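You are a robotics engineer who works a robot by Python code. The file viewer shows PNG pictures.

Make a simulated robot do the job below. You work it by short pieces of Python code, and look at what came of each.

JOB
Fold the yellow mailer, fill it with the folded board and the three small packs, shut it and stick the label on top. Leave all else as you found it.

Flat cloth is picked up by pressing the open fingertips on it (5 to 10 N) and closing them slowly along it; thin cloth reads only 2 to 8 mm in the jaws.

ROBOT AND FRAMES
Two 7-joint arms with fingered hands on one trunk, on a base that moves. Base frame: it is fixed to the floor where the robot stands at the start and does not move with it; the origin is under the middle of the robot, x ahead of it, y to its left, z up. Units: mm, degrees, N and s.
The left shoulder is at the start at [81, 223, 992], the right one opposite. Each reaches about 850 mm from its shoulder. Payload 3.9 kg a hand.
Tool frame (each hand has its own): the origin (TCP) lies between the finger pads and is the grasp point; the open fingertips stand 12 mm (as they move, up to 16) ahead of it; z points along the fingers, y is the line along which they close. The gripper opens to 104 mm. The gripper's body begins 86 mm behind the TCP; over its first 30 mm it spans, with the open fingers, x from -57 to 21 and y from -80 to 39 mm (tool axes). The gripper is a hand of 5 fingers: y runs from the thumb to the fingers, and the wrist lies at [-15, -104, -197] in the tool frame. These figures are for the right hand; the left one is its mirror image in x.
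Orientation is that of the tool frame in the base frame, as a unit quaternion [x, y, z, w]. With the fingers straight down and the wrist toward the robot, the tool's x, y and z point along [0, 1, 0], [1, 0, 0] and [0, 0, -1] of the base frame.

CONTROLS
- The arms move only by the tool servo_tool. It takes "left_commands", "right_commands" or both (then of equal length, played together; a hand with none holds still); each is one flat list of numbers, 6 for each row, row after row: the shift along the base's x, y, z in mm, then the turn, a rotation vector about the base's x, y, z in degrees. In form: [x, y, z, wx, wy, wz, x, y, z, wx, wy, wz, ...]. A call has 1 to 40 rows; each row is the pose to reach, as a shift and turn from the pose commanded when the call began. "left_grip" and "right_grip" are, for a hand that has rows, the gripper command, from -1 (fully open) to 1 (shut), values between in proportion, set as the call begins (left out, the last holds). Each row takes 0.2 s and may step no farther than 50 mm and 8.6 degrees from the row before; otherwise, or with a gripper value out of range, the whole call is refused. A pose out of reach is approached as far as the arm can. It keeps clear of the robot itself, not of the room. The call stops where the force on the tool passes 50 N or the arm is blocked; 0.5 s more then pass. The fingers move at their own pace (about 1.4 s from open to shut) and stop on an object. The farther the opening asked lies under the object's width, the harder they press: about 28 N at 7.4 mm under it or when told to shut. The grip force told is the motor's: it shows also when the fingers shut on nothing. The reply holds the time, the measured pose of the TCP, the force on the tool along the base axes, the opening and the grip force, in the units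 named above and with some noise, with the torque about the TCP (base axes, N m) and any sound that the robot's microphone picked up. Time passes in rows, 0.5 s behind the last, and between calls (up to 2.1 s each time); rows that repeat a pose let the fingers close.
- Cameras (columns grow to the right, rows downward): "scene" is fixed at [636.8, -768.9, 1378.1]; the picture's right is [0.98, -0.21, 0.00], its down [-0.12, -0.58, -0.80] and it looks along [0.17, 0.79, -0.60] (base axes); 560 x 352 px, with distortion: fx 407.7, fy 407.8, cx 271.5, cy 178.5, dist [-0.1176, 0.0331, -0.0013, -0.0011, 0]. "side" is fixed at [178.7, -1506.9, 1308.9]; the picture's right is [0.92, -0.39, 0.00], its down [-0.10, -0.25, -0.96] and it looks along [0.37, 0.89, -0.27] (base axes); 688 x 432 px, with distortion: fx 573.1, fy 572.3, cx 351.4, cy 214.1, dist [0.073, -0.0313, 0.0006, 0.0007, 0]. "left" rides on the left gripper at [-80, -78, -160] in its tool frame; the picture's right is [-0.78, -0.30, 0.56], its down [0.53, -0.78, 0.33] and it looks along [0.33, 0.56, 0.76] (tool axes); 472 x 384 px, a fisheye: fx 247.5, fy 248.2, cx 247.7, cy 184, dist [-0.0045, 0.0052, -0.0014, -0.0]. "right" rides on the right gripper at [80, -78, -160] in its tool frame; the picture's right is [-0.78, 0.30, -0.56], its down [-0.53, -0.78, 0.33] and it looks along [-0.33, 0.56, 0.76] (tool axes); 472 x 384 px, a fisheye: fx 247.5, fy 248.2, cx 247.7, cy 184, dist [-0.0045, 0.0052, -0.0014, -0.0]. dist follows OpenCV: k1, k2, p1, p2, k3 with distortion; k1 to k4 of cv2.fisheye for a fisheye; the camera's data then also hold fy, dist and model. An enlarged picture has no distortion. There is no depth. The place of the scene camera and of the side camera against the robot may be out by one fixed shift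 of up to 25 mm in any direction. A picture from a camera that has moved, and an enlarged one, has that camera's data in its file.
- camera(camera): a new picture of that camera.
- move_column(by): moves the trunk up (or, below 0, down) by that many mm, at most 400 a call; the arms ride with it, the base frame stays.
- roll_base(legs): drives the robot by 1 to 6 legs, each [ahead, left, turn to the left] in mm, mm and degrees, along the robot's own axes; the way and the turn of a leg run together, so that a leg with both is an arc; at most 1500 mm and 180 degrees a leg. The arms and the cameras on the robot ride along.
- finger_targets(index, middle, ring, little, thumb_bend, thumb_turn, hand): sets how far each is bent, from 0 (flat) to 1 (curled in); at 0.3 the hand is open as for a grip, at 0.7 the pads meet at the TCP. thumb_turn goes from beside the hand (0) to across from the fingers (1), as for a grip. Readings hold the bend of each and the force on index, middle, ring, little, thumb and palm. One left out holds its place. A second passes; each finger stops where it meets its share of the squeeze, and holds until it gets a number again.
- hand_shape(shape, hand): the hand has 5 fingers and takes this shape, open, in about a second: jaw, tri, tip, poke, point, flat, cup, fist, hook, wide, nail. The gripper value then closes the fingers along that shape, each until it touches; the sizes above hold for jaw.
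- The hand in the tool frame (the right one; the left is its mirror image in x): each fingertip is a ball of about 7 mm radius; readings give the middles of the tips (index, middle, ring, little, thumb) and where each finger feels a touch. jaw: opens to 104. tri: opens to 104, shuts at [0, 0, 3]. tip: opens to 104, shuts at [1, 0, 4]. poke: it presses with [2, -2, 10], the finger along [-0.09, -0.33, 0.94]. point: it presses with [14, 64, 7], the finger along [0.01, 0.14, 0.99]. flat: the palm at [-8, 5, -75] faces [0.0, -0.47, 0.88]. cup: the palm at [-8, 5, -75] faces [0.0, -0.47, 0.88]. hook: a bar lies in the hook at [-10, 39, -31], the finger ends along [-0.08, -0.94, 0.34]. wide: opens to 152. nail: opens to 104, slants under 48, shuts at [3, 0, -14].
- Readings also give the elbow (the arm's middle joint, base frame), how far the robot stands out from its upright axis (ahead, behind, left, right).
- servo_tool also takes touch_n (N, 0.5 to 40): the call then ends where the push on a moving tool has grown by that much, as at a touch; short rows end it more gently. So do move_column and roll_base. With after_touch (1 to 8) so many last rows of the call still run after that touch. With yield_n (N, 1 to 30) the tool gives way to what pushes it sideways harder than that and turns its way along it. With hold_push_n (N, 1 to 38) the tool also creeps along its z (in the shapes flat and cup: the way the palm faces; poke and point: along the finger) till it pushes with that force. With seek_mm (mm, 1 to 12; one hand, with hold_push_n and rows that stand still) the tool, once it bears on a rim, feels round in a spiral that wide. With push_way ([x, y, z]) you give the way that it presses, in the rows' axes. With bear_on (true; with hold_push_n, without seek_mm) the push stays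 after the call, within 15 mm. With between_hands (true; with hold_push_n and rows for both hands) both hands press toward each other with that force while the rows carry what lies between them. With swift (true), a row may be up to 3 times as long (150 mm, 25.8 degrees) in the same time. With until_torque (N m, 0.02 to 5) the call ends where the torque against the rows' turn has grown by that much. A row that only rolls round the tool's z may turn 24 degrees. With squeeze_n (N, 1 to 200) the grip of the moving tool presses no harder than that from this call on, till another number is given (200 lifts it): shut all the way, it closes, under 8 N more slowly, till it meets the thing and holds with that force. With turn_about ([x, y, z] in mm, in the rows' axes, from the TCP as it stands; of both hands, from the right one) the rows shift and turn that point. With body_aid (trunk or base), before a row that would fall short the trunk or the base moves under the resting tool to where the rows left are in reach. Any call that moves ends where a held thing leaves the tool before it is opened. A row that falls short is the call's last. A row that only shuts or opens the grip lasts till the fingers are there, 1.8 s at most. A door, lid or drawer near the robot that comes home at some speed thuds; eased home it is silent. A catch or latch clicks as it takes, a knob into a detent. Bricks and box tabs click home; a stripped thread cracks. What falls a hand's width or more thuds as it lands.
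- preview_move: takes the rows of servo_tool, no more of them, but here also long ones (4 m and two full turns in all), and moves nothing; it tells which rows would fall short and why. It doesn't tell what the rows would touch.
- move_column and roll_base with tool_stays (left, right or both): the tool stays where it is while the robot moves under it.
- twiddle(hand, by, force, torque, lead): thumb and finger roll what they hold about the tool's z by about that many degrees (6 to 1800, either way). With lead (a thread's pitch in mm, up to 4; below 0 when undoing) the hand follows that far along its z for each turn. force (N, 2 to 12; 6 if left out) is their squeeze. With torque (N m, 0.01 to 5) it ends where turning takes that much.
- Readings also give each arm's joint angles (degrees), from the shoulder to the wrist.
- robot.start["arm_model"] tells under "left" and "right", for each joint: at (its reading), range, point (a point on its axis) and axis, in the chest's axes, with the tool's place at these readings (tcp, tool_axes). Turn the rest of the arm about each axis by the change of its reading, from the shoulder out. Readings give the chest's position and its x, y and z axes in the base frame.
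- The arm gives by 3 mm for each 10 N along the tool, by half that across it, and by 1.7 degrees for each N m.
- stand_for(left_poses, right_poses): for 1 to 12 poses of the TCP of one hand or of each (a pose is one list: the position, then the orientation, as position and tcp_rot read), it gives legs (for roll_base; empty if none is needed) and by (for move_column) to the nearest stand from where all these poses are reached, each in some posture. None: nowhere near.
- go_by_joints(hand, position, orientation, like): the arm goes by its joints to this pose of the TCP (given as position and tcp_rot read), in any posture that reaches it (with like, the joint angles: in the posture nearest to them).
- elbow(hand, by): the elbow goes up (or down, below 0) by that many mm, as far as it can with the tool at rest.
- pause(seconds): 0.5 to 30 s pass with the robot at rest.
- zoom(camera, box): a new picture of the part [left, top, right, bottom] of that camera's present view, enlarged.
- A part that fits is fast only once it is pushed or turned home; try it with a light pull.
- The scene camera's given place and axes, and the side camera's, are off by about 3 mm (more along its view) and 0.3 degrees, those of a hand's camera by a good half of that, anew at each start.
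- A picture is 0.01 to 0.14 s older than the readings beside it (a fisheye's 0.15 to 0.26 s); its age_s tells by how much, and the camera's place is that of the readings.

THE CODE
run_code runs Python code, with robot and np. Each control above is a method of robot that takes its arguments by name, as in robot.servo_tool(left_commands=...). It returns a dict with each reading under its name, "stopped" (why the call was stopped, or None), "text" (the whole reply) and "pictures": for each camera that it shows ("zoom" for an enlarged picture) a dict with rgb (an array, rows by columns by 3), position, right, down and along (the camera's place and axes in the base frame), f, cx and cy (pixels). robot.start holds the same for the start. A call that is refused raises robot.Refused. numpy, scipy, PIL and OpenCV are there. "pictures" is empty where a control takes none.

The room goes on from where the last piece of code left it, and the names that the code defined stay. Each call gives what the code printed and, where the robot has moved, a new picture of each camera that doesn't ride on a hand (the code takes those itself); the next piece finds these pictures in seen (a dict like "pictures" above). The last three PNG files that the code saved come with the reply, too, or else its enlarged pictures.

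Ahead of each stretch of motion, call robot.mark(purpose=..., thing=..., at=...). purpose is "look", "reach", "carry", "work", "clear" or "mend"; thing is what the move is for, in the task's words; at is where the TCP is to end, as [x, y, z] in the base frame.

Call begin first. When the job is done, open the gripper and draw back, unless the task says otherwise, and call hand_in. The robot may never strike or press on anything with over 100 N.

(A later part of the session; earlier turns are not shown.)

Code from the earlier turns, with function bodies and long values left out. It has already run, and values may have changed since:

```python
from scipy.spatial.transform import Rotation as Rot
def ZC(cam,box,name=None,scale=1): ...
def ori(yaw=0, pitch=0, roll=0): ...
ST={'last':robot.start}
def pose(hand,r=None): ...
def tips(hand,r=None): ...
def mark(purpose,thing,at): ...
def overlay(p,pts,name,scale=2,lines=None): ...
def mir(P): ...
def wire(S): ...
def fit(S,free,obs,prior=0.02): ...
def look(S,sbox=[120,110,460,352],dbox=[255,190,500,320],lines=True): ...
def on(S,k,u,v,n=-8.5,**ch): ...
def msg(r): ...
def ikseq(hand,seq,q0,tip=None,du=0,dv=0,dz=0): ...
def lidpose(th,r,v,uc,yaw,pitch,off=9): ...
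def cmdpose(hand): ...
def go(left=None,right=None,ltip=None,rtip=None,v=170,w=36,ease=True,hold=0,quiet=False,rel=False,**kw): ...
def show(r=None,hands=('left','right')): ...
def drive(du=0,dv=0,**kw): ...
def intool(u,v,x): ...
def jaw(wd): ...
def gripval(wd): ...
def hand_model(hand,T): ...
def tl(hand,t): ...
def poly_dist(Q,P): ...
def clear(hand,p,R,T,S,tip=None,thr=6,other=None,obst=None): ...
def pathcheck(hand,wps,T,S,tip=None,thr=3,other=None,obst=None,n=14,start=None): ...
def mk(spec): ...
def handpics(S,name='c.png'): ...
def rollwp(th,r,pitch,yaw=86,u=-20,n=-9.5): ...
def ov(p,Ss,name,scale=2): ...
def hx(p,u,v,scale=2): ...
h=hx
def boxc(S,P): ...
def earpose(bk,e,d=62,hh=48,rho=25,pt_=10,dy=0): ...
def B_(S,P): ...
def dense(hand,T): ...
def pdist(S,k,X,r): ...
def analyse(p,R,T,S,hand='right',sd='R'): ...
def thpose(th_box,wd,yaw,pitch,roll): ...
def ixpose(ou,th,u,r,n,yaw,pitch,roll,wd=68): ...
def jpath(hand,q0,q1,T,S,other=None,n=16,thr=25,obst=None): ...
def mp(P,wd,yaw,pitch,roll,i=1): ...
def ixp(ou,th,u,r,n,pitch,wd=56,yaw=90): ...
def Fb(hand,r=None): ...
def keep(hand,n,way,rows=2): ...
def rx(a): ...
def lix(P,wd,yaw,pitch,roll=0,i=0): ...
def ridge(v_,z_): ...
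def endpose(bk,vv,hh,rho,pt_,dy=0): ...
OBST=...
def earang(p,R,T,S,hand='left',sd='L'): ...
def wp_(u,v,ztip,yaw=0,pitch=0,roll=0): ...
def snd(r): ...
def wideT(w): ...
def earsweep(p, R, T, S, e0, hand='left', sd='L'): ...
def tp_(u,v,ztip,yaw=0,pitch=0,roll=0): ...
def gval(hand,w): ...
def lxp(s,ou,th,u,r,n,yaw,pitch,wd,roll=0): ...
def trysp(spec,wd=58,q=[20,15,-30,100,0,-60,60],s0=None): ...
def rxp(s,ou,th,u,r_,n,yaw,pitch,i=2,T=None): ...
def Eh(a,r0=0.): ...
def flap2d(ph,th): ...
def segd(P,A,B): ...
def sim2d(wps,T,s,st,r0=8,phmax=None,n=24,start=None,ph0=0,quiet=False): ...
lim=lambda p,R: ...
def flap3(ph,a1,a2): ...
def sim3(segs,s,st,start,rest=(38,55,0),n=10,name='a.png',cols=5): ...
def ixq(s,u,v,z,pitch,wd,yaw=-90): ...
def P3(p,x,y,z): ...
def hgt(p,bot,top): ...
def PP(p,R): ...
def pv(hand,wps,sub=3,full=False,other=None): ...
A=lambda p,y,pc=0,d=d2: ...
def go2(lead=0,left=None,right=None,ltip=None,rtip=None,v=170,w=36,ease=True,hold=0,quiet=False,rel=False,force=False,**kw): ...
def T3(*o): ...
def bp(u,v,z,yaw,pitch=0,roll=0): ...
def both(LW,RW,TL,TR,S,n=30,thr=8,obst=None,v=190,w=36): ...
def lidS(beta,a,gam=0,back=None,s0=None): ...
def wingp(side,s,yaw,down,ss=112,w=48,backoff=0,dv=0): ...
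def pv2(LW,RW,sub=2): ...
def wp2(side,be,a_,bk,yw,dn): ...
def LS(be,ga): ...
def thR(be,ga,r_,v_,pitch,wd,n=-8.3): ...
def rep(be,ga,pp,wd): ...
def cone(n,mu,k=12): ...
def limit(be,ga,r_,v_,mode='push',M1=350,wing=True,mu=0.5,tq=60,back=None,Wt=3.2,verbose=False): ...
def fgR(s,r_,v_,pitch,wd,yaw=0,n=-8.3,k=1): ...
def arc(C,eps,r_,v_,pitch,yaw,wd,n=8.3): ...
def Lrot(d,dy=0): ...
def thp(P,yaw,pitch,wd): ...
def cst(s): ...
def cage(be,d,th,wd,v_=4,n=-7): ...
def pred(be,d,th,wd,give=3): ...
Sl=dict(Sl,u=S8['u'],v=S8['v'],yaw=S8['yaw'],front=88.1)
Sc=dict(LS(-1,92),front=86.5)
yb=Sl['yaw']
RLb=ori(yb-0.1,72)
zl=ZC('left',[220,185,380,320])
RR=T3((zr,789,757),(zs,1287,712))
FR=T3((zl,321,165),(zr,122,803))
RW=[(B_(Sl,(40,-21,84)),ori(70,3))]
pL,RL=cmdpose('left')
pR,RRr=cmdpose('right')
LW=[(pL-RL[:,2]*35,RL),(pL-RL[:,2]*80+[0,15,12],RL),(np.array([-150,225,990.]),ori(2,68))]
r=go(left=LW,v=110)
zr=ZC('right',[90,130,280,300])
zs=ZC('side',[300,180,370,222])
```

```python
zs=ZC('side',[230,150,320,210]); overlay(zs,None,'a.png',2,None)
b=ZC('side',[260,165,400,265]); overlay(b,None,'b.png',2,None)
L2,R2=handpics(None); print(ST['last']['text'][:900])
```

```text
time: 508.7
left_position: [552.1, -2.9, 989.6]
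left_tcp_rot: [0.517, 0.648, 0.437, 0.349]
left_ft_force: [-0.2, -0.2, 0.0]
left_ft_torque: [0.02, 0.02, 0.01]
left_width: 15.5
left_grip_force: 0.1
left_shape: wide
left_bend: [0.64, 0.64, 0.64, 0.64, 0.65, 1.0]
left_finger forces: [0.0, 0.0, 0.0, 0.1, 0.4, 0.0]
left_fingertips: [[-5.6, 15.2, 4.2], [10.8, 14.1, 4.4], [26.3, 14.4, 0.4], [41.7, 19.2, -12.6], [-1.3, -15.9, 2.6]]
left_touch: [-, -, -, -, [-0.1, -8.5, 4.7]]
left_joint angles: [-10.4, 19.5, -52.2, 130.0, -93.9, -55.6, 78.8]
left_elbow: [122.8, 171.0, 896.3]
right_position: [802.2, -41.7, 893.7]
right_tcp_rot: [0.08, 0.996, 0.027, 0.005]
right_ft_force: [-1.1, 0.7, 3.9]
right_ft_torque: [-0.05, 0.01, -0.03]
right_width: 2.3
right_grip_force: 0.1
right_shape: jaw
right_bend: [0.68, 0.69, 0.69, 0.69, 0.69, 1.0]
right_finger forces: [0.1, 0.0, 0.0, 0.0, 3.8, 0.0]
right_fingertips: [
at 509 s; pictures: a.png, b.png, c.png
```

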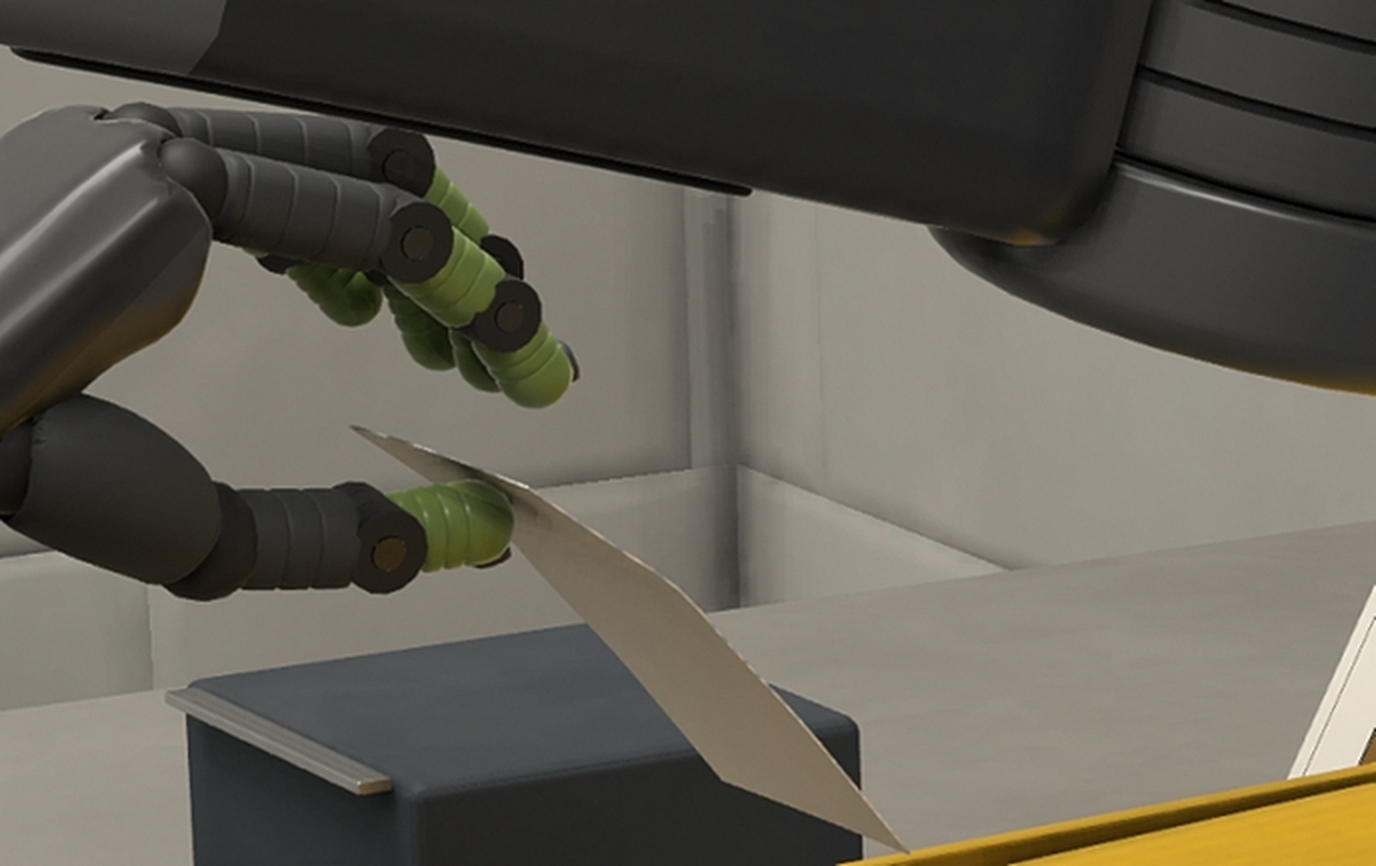

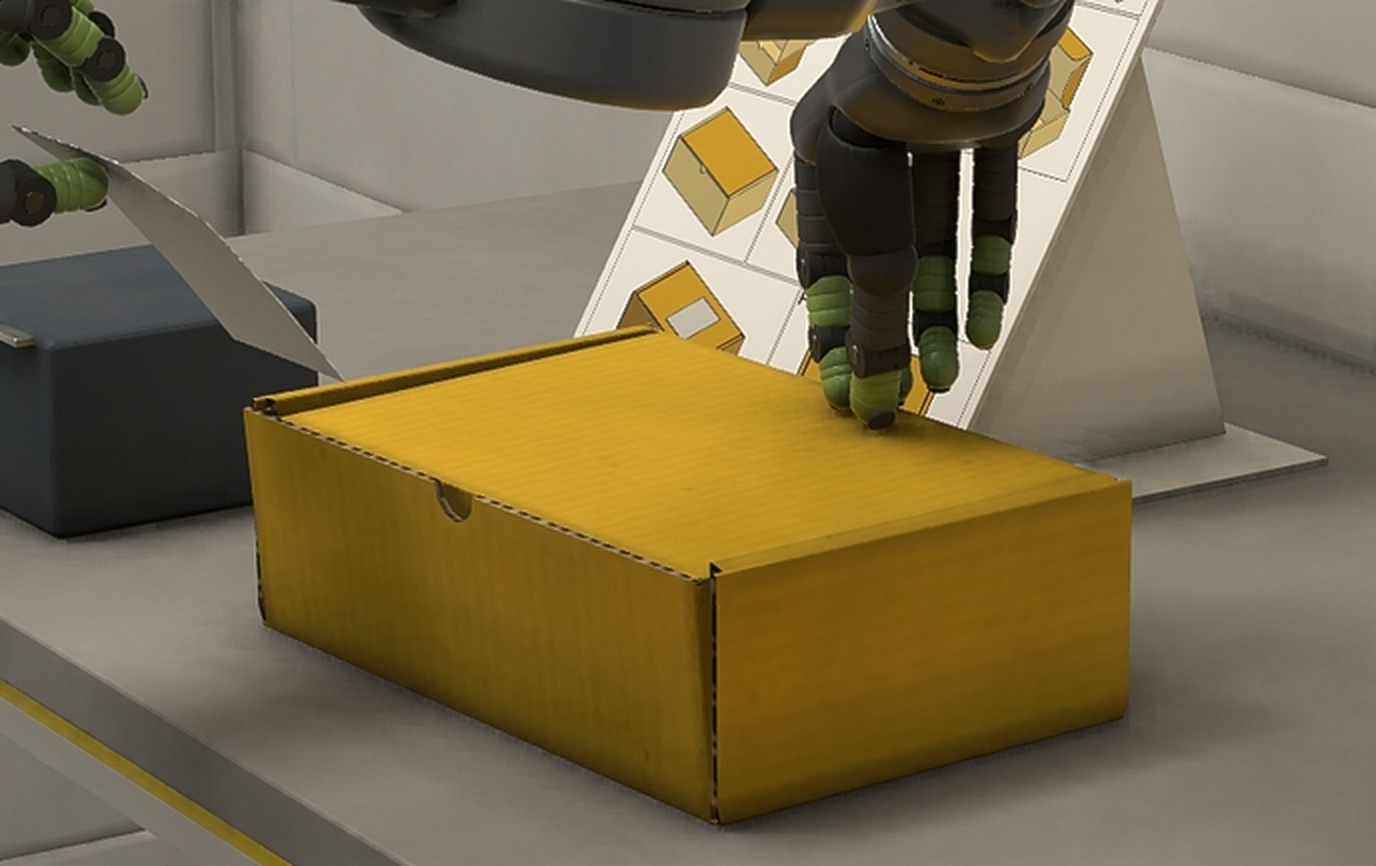

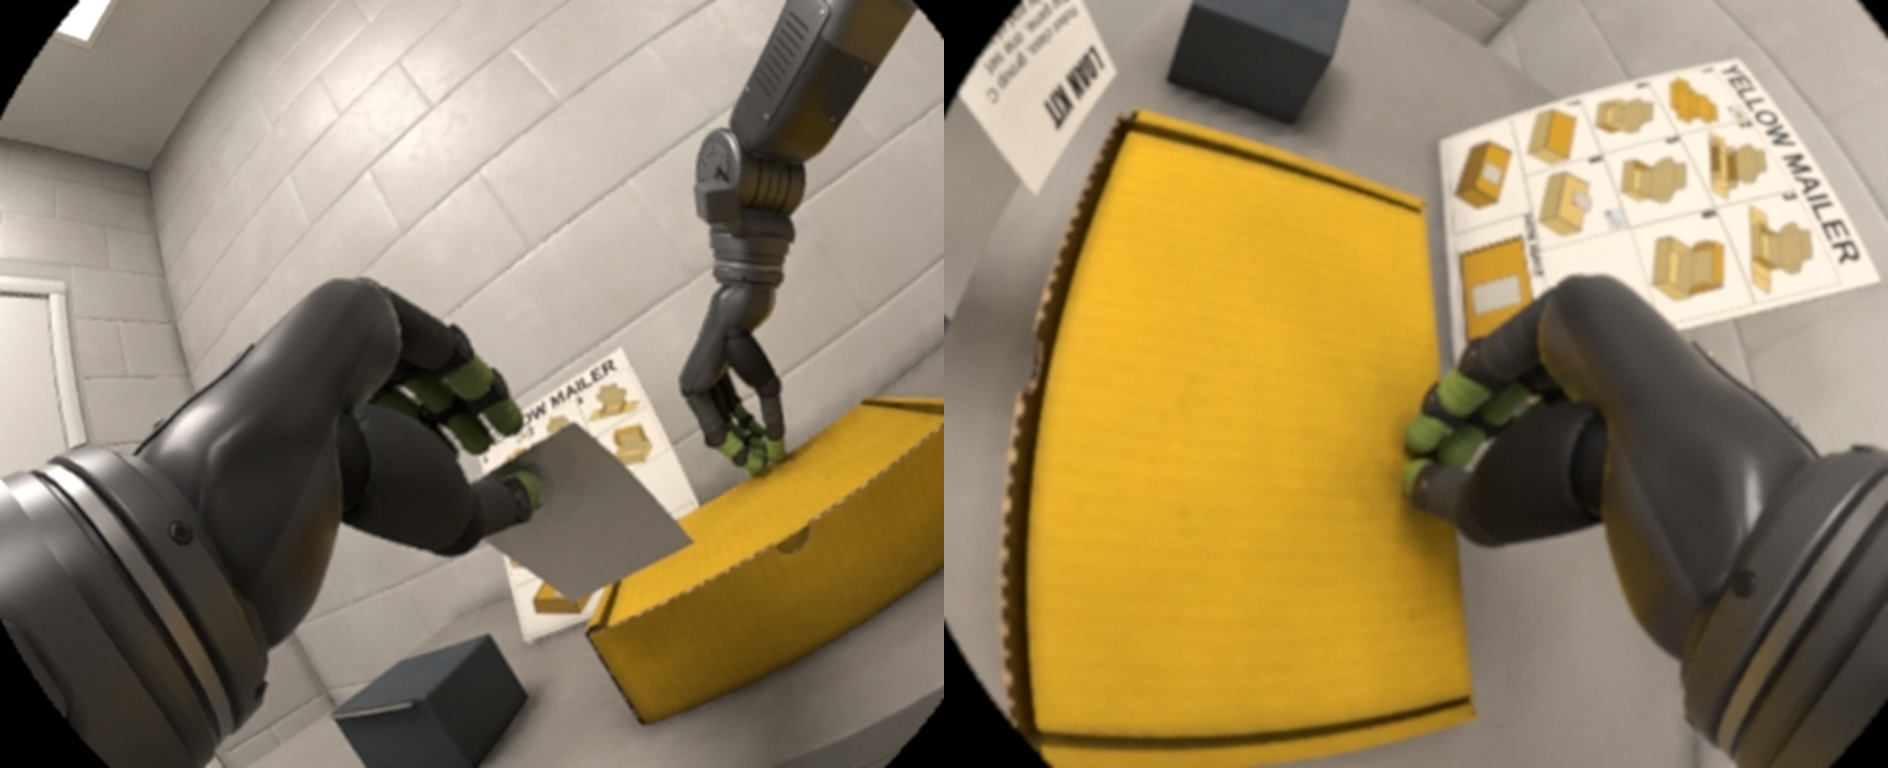

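```python
obs=[(h(b,718,823),'base',(-81.5,-128)),(h(b,1125,715),'base',(81.5,-128)),(h(b,266,624),'base',(-81.5,128)),(h(b,719,575),'outR',(-82.5,-207)),(h(b,1131,483),'outR',(82.5,-207)),(h(b,245,409),'front',(-160,125.5)),(h(b,708,584),'front',(-160,-125.5)),(h(b,658,330),'lid',(159,117)),
(h(R2,1132-944,131),'lid',(319,117)),(h(R2,1424-944,213),'lid',(159,117)),(h(R2,1038-944,733),'lid',(319,-117)),(h(R2,1470-944,697),'lid',(159,-117))]
Sc=fit(Sc,['u','v','yaw','front','lid'],obs); Sl=dict(Sl,u=Sc['u'],v=Sc['v'],yaw=Sc['yaw'])
pL,RL=pose('left')
C={'FR':T3((L2,577,423),(zs,527,486)),'RR':T3((L2,693,542),(R2,92,194),(zs,908,853)),'RL':T3((L2,577,602),(R2,173,68),(zs,722,780))}
Rh=Rot.from_euler('z',2,degrees=True).as_matrix()
for k,x in C.items(): print(k,x,((x[0]-pL)@Rh).round(1),((x[0]-pL)@RL).round(1))
print('thumb',((tips('left')[4]-pL)@Rh).round(1)); print(boxc(Sl,tips('right')).round())
zl=ZC('left',[220,185,380,320]); overlay(zl,None,'a.png',2,None)
z=ZC('side',[250,170,280,195]); overlay(z,None,'b.png',2,None)
```

```text
rms 2.14 {'u': 22.7, 'v': 153.2, 'yaw': 5.8, 'front': 86.2, 'back': 90.5, 'lid': 88.5, 'z': 0, 'tuck': 92, 'wR': 89, 'ebR': 90, 'efR': 87.2, 'outR': 90, 'rollR': 180, 'ebL': 90, 'tilt': 0, 'roll': 0, 'efL': 90, 'outL': 90, 'rollL': 180, 'wL': 89}
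FR (array([-157.8,  189.2,  987.6]), [0.1, 0.1]) [ -8.1 -36.2  -2. ] [-36.2  -4.9  -6.8]
RR (array([-79.5, 192.1, 906.9]), [1.1, 1.8, 1.7]) [ 70.2 -36.  -82.7] [-35.9 -50.4  96.1]
RL (array([-81.6, 266.5, 905.8]), [2.6, 3.8, 1.9]) [ 70.7  38.4 -83.8] [ 38.5 -51.2  96.9]
thumb [ -3.5  -1.3 -15.7]
[[ 62.  -8.  89.]
 [ 77. -15.  89.]
 [ 91. -23.  93.]
 [106. -29. 106.]
 [ 60. -27.  90.]]
at 509 s; pictures: a.png, b.png
```

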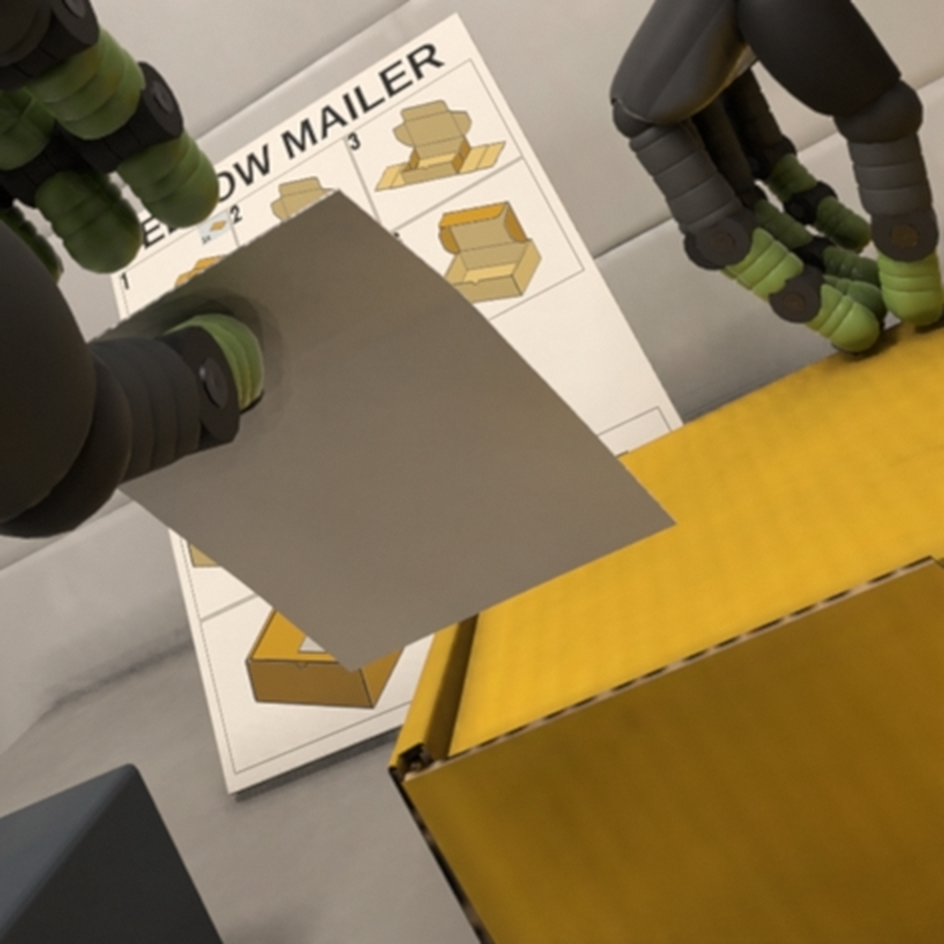

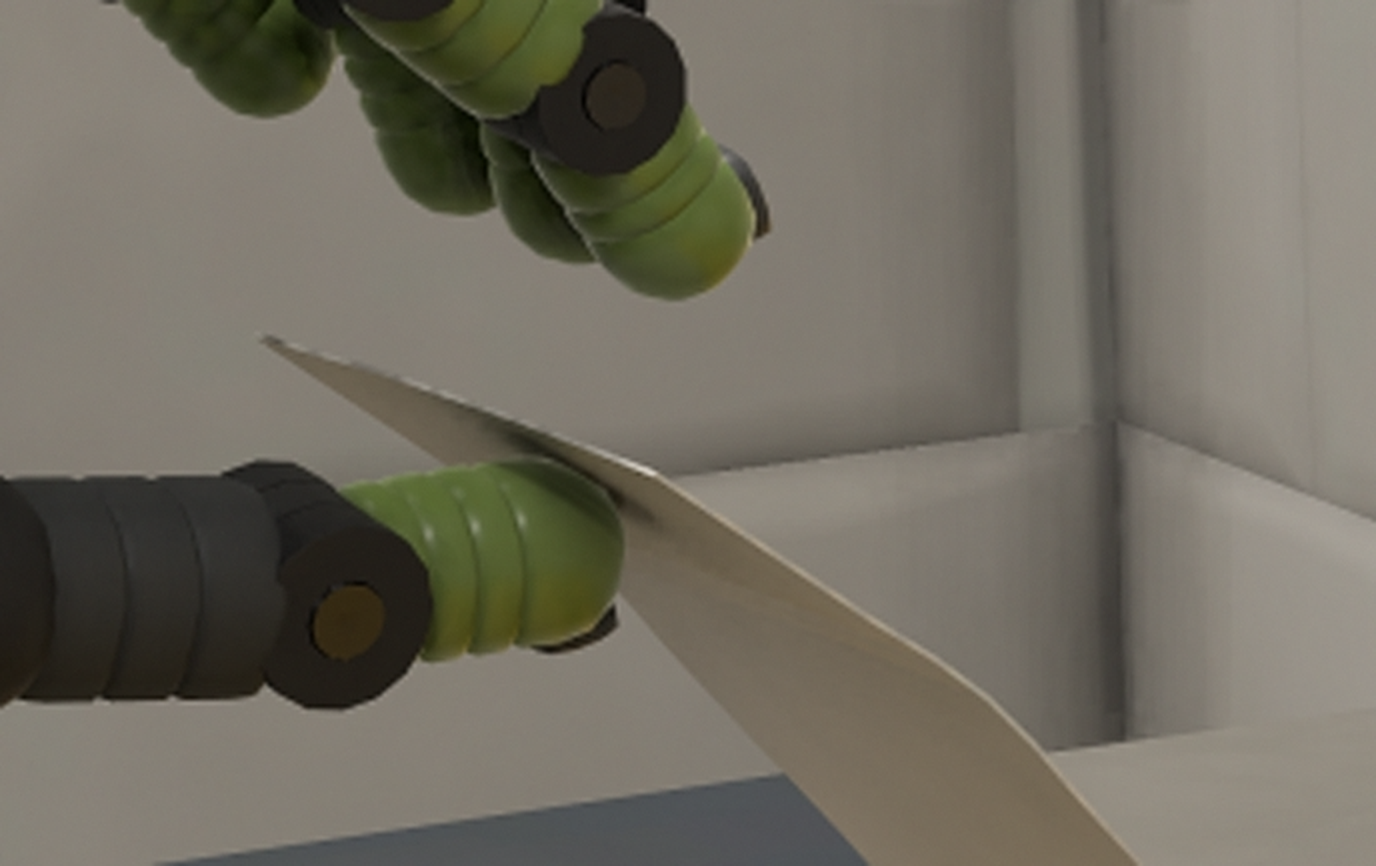

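```python
yb=Sl['yaw']; HG=np.array([1.2,-13.4,30.2]); TLn=tl('left',np.array(ST['last']['left_fingertips']))
def lay(al,pit,dz=0,du=0,dv=0):
    R=ori(yb,pit); a_=np.radians(al); return B_(Sl,(56.5-76*np.cos(a_)+du,-20.5+dv,79.3+76*np.sin(a_)+dz))-R@HG,R
Rhov=(B_(Sl,(52,-62,128)),ori(70,2))
LW0=[(np.array([-90,180,1000.]),ori(4,68)),lay(51.5,68,dz=14),lay(51.5,68,dz=1)]
LW1=[lay(51.5,68),lay(43,67),lay(35,65),lay(26,62),lay(18,58),lay(9,53),lay(2,48)]
for p_,R_ in LW0+LW1: print(boxc(Sl,p_).round(),clear('left',p_,R_,TLn,Sc,thr=10,other=('right',*Rhov,jaw(0))))
for u_,rl in ((38,0),(10,0),(10,-15),(10,15)):
    Rp=ori(70,0,rl); print(u_,rl,(Rp@[0,0,1]).round(2),clear('right',B_(Sl,(u_,-20,89)),Rp,jaw(0),None,other=('left',*LW1[-1],TLn)))
pv('left',LW0+LW1,sub=2)
```

```text
[-109.   38.  199.] 
[-14. -22. 177.] 
[-14. -22. 164.] 
[-14. -22. 163.] 
[-22. -22. 155.] 
[-27. -22. 148.] 
[-32. -22. 139.] 
[-34. -22. 130.] 
[-35. -22. 120.] 
[-33. -22. 112.] lid/thumb2 9
38 0 [ 0.  0. -1.] 
10 0 [ 0.  0. -1.] HAND thumb2/index2 6
10 -15 [ 0.2 -0.1 -1. ] HAND thumb1/index1 -11
10 15 [-0.2  0.1 -1. ] HAND thumb2/index2 13
left 20 every row is in reach
at 509 s; pictures: scene, side
```

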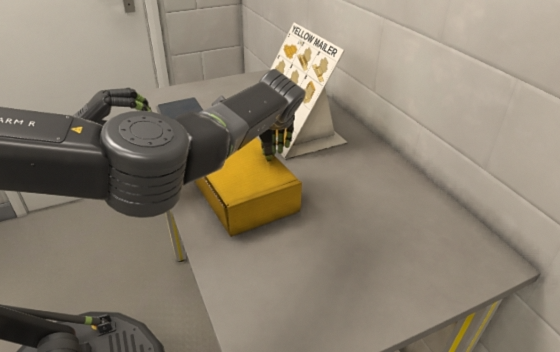

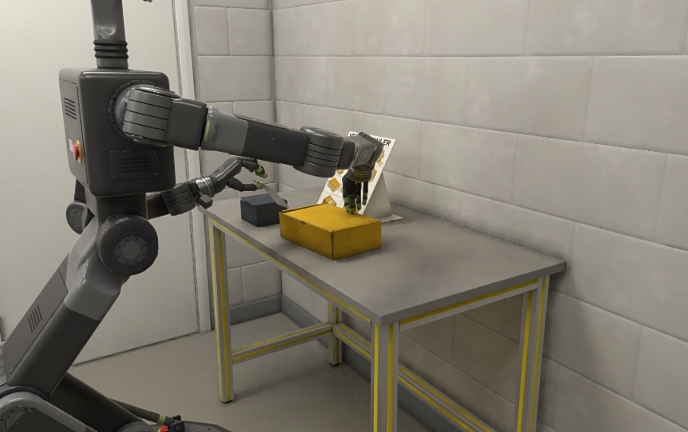

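```python
Rhov=(B_(Sl,(58,-68,132)),ori(70,1,3))
RW=[(B_(Sl,(64,-30,118)),ori(70,2,1)),Rhov,(Rhov[0]+[0,0,0.5],Rhov[1])]
mark('mend','label',LW0[-1][0])
r=go(left=LW0[:2]+[lay(51.5,68,dz=4)],right=RW,v=90,w=20,right_grip=1,hold=1)
zl=ZC('left',[220,185,380,320]); overlay(zl,None,'a.png',2,None)
zr=ZC('right',[110,100,280,270]); overlay(zr,None,'b.png',2,None)
zs=ZC('side',[295,175,365,222]); overlay(zs,None,'c.png',2,None)
```

```text
t 513.1 stopped: None 
  left [ 11.  129.6 968.7] ypr [ 5.9 67.9  0.2] F [0.2 0.2 0.4] w 18.0 ff [0.0, 0.0, 0.1, 0.0, 0.4, 0.0] q [15, -1, -50, 94, -89, -56, 83]
     tips [[21, 125, 981], [19, 141, 980], [14, 156, 982], [2, 171, 991], [7, 129, 951]]
  right [ 86.9  91.1 933.3] ypr [70.3  0.9  2.7] F [0.3 0.5 0.1] w 0.0 ff [0.0, 0.0, 0.0, 0.1, 0.0, 0.1] q [79, 22, -80, 58, 104, -60, -43]
     tips [[80, 96, 929], [98, 90, 929], [113, 85, 932], [129, 82, 943], [85, 89, 932]]
at 514 s; pictures: scene, side, a.png, b.png, c.png
```

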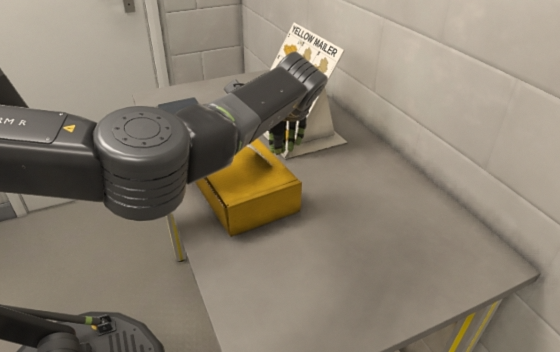

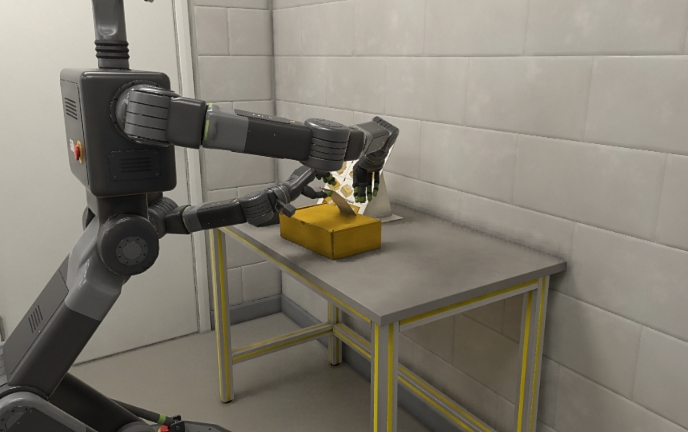

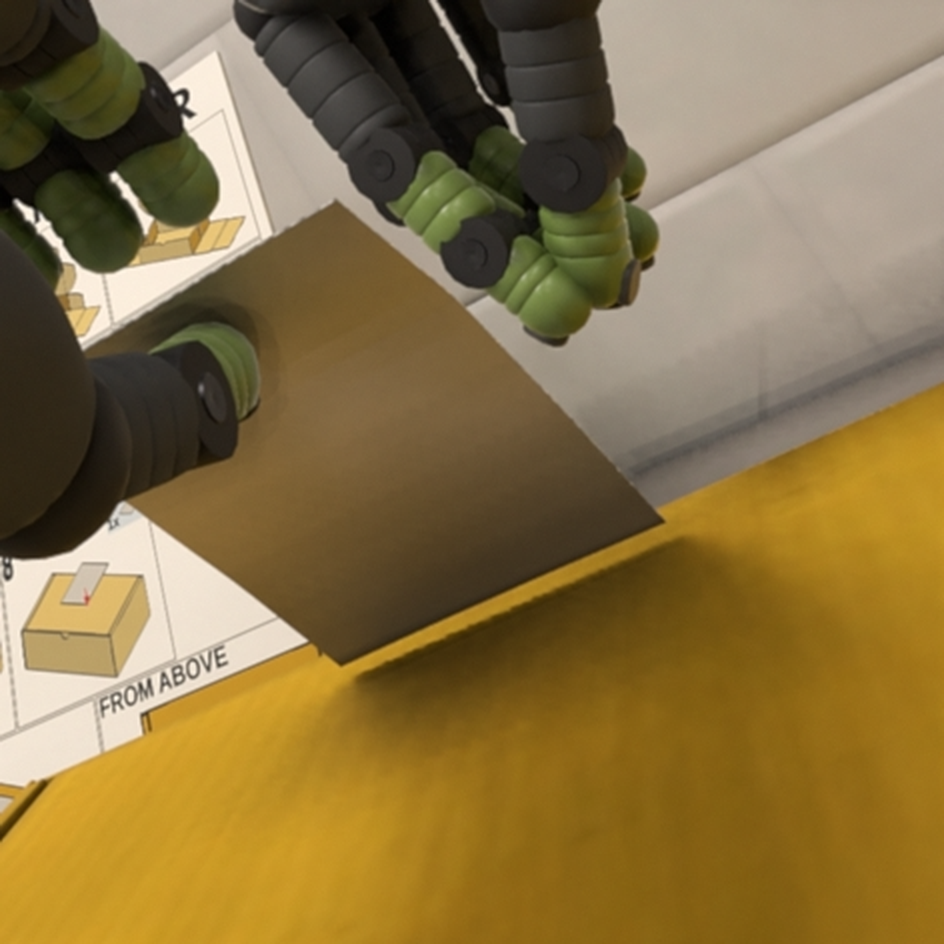

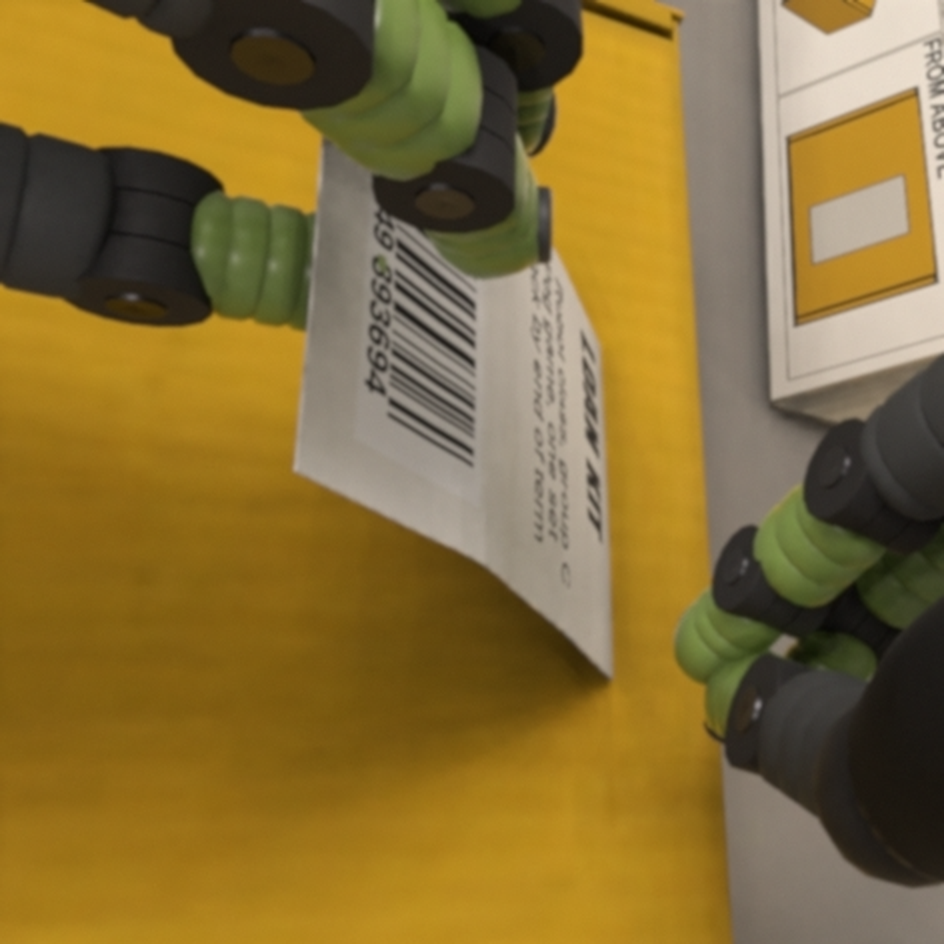

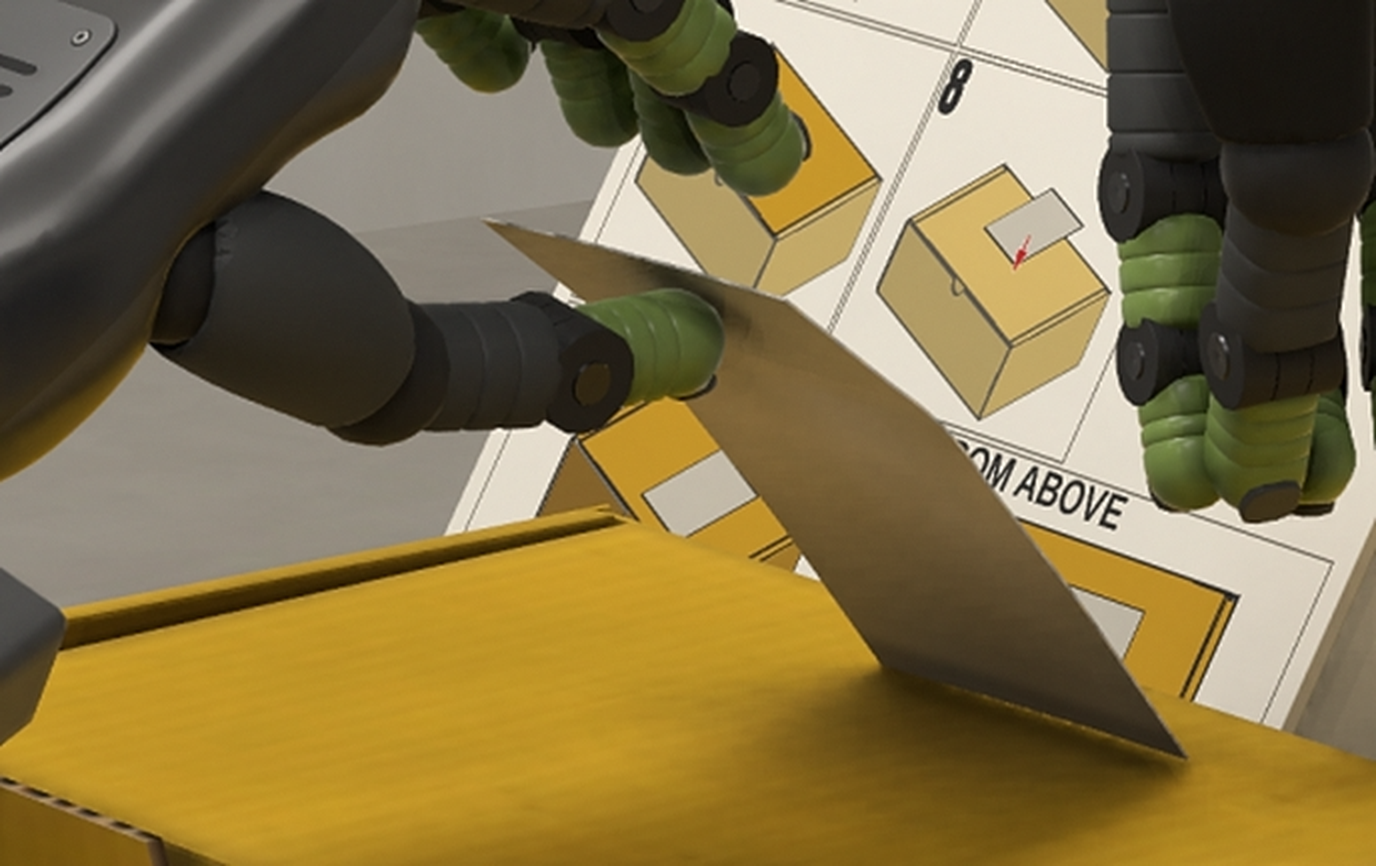

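```python
print(ST['last']['left_fingertips'],ST['last']['left_touch'])
zl2=ZC('left',[220,185,380,320]); overlay(zl2,None,'a.png',2,None)
pL,RL=pose('left')
C={'FR':T3((zr,293,470),(zs,786,298)),'RR':T3((zr,612,679),(zs,1188,758)),'RL':T3((zr,602,345),(zs,884,666)),'FRl':T3((zl,336,199),(zr,293,470)),'RRl':T3((zl,665,521),(zr,612,679))}
for k,x in C.items(): print(k,x[1],boxc(Sl,x[0]).round(1),((x[0]-pL)@RL).round(1))
print(boxc(Sl,pL).round(1))
```

```text
[[-5.6, 15.2, 4.2], [10.8, 14.1, 4.4], [26.3, 14.4, 0.4], [41.7, 19.2, -12.6], [-0.2, -17.9, 3.2]] [None, None, None, None, [-0.7, -10.4, 4.2]]
FR [1.0, 1.0] [-20.1 -54.1 163.2] [-31.9  -6.4  -4. ]
RR [0.7, 0.7] [ 57.6 -54.7  79. ] [-32.9 -55.2  99.6]
RL [1.1, 1.1] [58.9 23.1 77.2] [ 44.9 -56.5 101.8]
FRl [0.9, 0.9] [-20.6 -54.3 163. ] [-32.   -6.8  -4.4]
RRl [0.8, 0.8] [ 54.9 -56.2  83.4] [-34.4 -52.2  95.4]
[-14.  -22.3 167.7]
at 514 s; pictures: a.png
```

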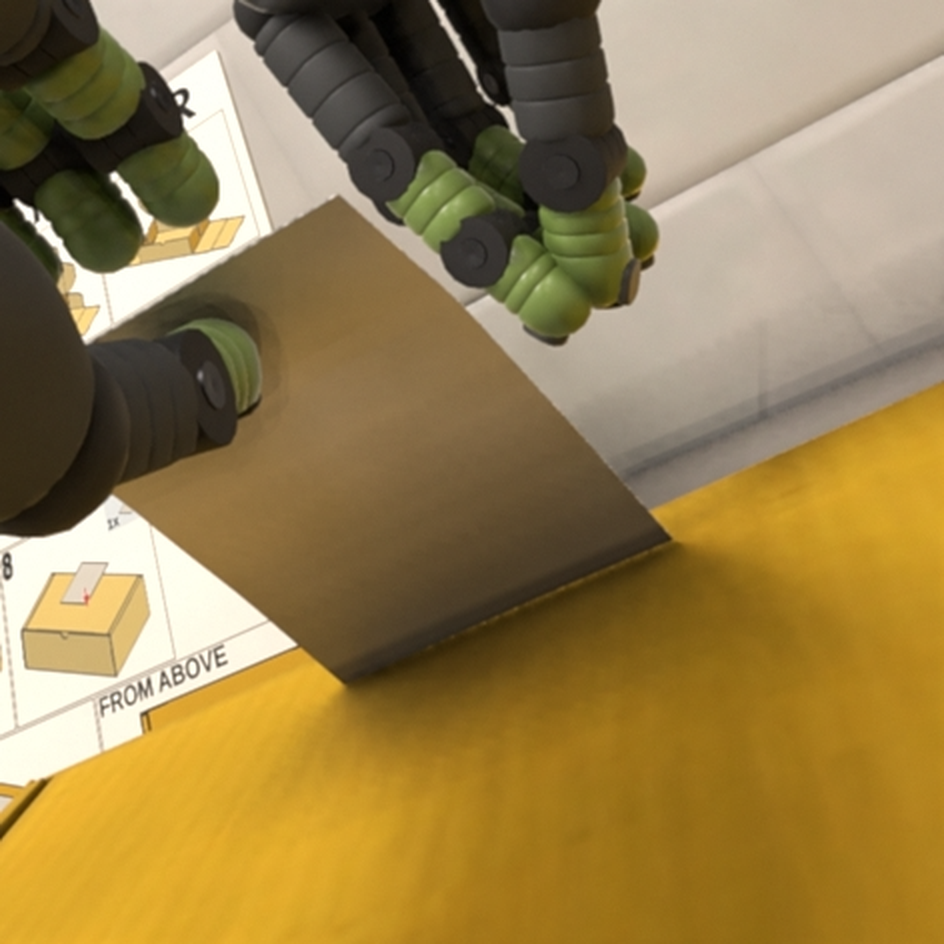

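```python
HG=np.array([0,-15.5,33.]); v0=boxc(Sl,cmdpose('left')[0])[1]; print(boxc(Sl,cmdpose('left')[0]+cmdpose('left')[1]@HG).round(1))
def lay(al,pit,rad=76):
    R=ori(yb,pit); a_=np.radians(al); return B_(Sl,(58-rad*np.cos(a_),v0,79+rad*np.sin(a_)))-R@HG,R
LW=[lay(43,67,77.5),lay(35,65,77),lay(26,62,76.5),lay(18,58,76),lay(9,53,76),lay(2.5,48,76)]
RW=[(B_(Sl,(54,-55,128)),ori(70,1,3)),(B_(Sl,(42,-20,108)),ori(70,0,4))]
for p_,R_ in LW: print(boxc(Sl,p_).round())
mark('carry','label',LW[-1][0])
r=go(left=LW,right=RW,v=35,w=14,hold=1); print(r['left_fingertips'][4],r['left_touch'])
zl=ZC('left',[220,185,380,320]); overlay(zl,None,'a.png',2,None)
zr=ZC('right',[110,130,280,300]); overlay(zr,None,'b.png',2,None)
zs=ZC('side',[295,178,365,225]); overlay(zs,None,'c.png',2,None)
```

```text
[ 10.7 -22.1 140.9]
[-23. -22. 159.]
[-28. -22. 151.]
[-33. -22. 142.]
[-34. -22. 133.]
[-34. -22. 123.]
[-32. -22. 116.]
t 516.8 stopped: None 
  left [ -7.7 126.8 917.1] ypr [ 5.8 48.2 -0.3] F [ 0.5 -0.6 -0.2] w 13.8 ff [0.1, 0.1, 0.1, 0.1, 0.3, 0.0] q [15, -1, -51, 100, -64, -64, 66]
     tips [[6, 123, 926], [4, 139, 925], [0, 154, 927], [-9, 169, 940], [-15, 125, 902]]
  right [ 67.1 137.8 909.8] ypr [69.9  0.1  3.9] F [0.3 0.5 0.2] w 0.0 ff [0.0, 0.1, 0.0, 0.0, 0.0, 0.0] q [78, 18, -84, 60, 102, -56, -36]
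     tips [[60, 143, 906], [78, 137, 905], [93, 132, 908], [110, 128, 918], [66, 136, 908]]
[-0.5, -16.1, 4.2] [None, None, None, None, [0.1, -8.8, 4.7]]
at 517 s; pictures: scene, side, a.png, b.png, c.png
```

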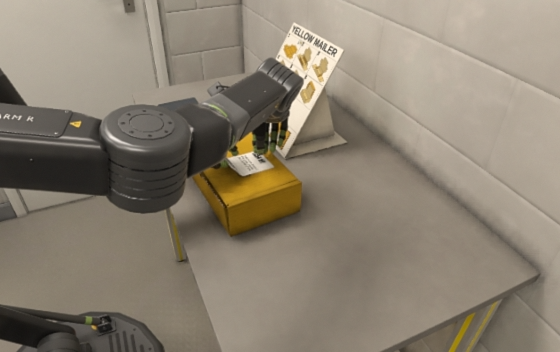

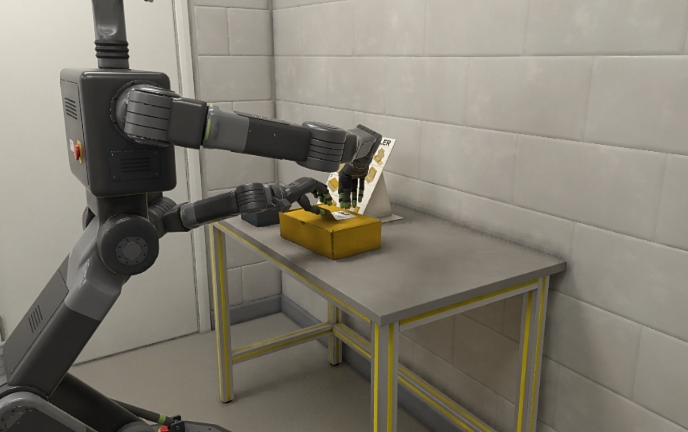

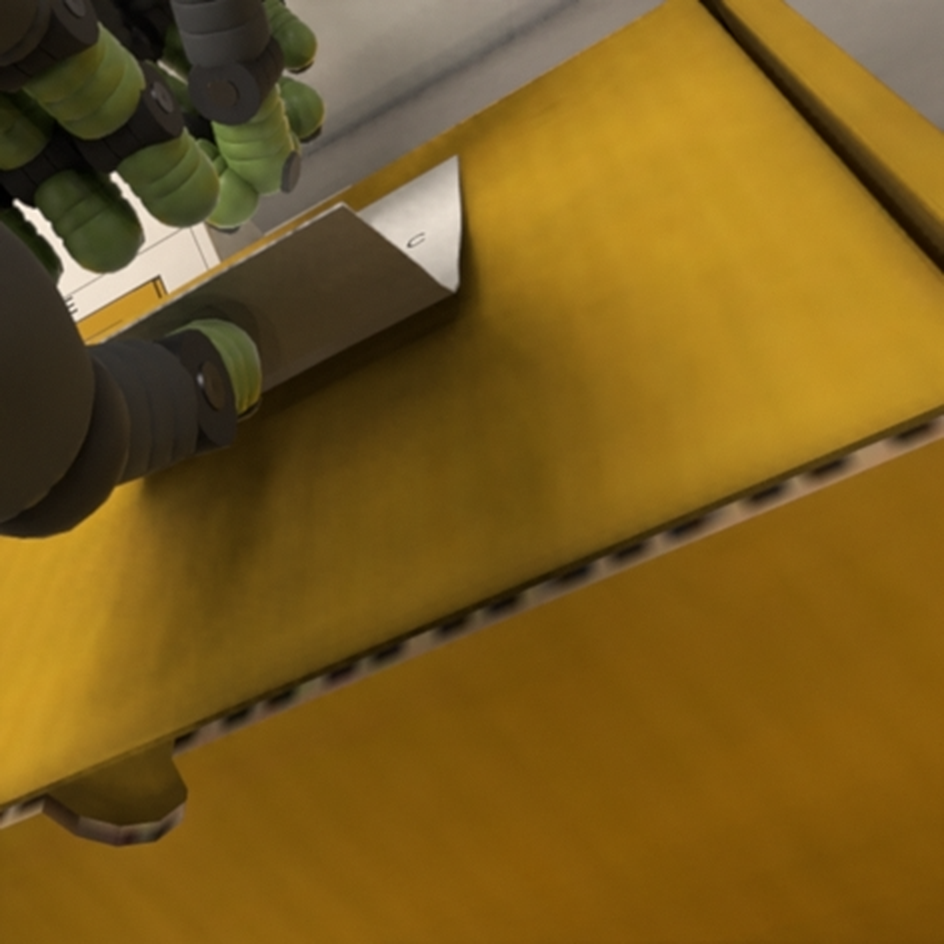

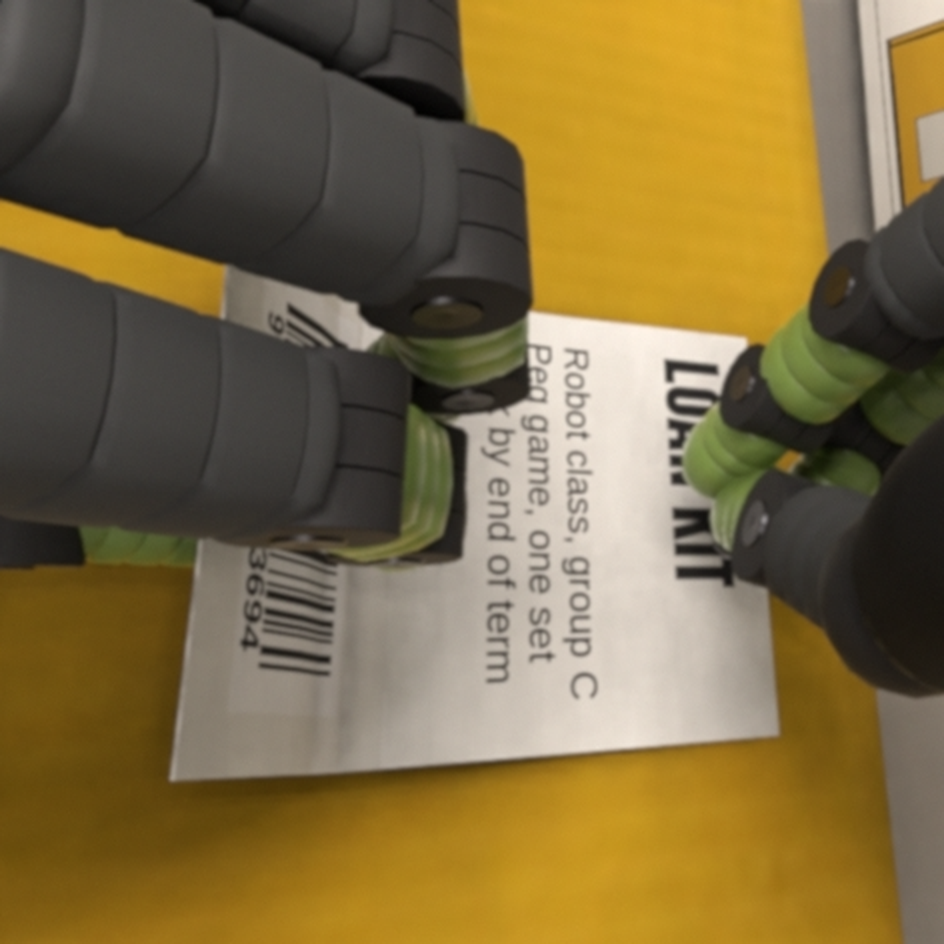

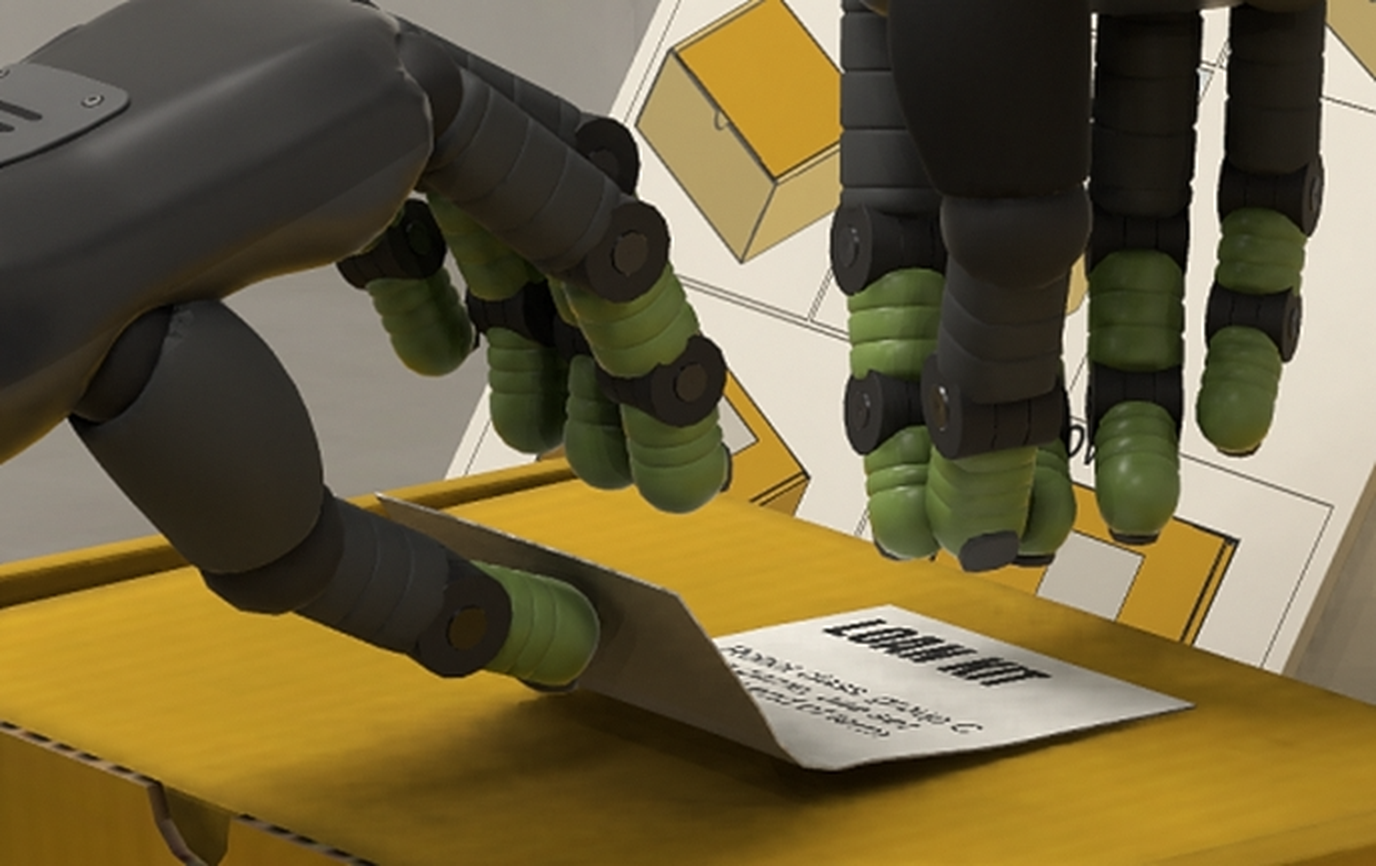

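```python
for nm,x in (('RR',T3((zr,780,735),(zs,1196,706))),('RL',T3((zr,748,338),(zs,891,604))),('FR',T3((zr,170,779),(zs,679,596)))): print(nm,boxc(Sl,x[0]).round(1),x[1])
OLh=('left',*pose('left'),tl('left',np.array(ST['last']['left_fingertips'])))
for u_ in(36,8): print(clear('right',B_(Sl,(u_,-19,88)),ori(92,0,0),jaw(0),None,other=OLh,obst=OBST,thr=20))
mark('work','label',B_(Sl,(36,-19,88)))
r=go(right=[(B_(Sl,(37,-19,95)),ori(88,0,0))],v=60,w=30)
r=go(right=[(B_(Sl,(36,-19,82)),ori(88,0,0))],v=15,ease=False,touch_n=10); print(boxc(Sl,pose('right')[0]))
zr=ZC('right',[110,130,280,300]); overlay(zr,None,'b.png',2,None)
zs=ZC('side',[295,178,365,225]); overlay(zs,None,'c.png',2,None)
```

```text
RR [ 60.3 -55.9  78.8] [1.0, 1.0]
RL [61.5 21.6 78.2] [0.6, 0.6]
FR [-40.6 -56.  112.9] [0.1, 0.1]

HAND index1/ring2 6
t 518.1 stopped: None 
  right [ 61.1 137.7 894.9] ypr [88.1  0.1  0.4] F [ 1.1 -0.7 -0.8] w 0.0 ff [0.0, 0.0, 0.0, 0.0, 0.0, 0.0] q [76, 14, -80, 52, 106, -64, -60]
     tips [[53, 140, 890], [72, 140, 891], [88, 140, 894], [104, 142, 906], [61, 135, 893]]
t 519.6 stopped: stopped in row 4 (right hand): the force on the tool changed by as much as was asked; the commanded pose now lies on the row's line, as far along as the tool got 
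  right [ 62.  140.2 892.1] ypr [88.1 -0.4  0.4] F [-1.   0.4  1.5] w 0.0 ff [0.1, 0.1, 0.1, 0.0, 0.0, 0.0] q [76, 14, -80, 51, 106, -64, -60]
     tips [[56, 145, 888], [73, 143, 888], [89, 143, 892], [105, 145, 903], [63, 137, 890]]
[ 37.8 -16.9  91.1]
at 520 s; pictures: scene, side, b.png, c.png
```

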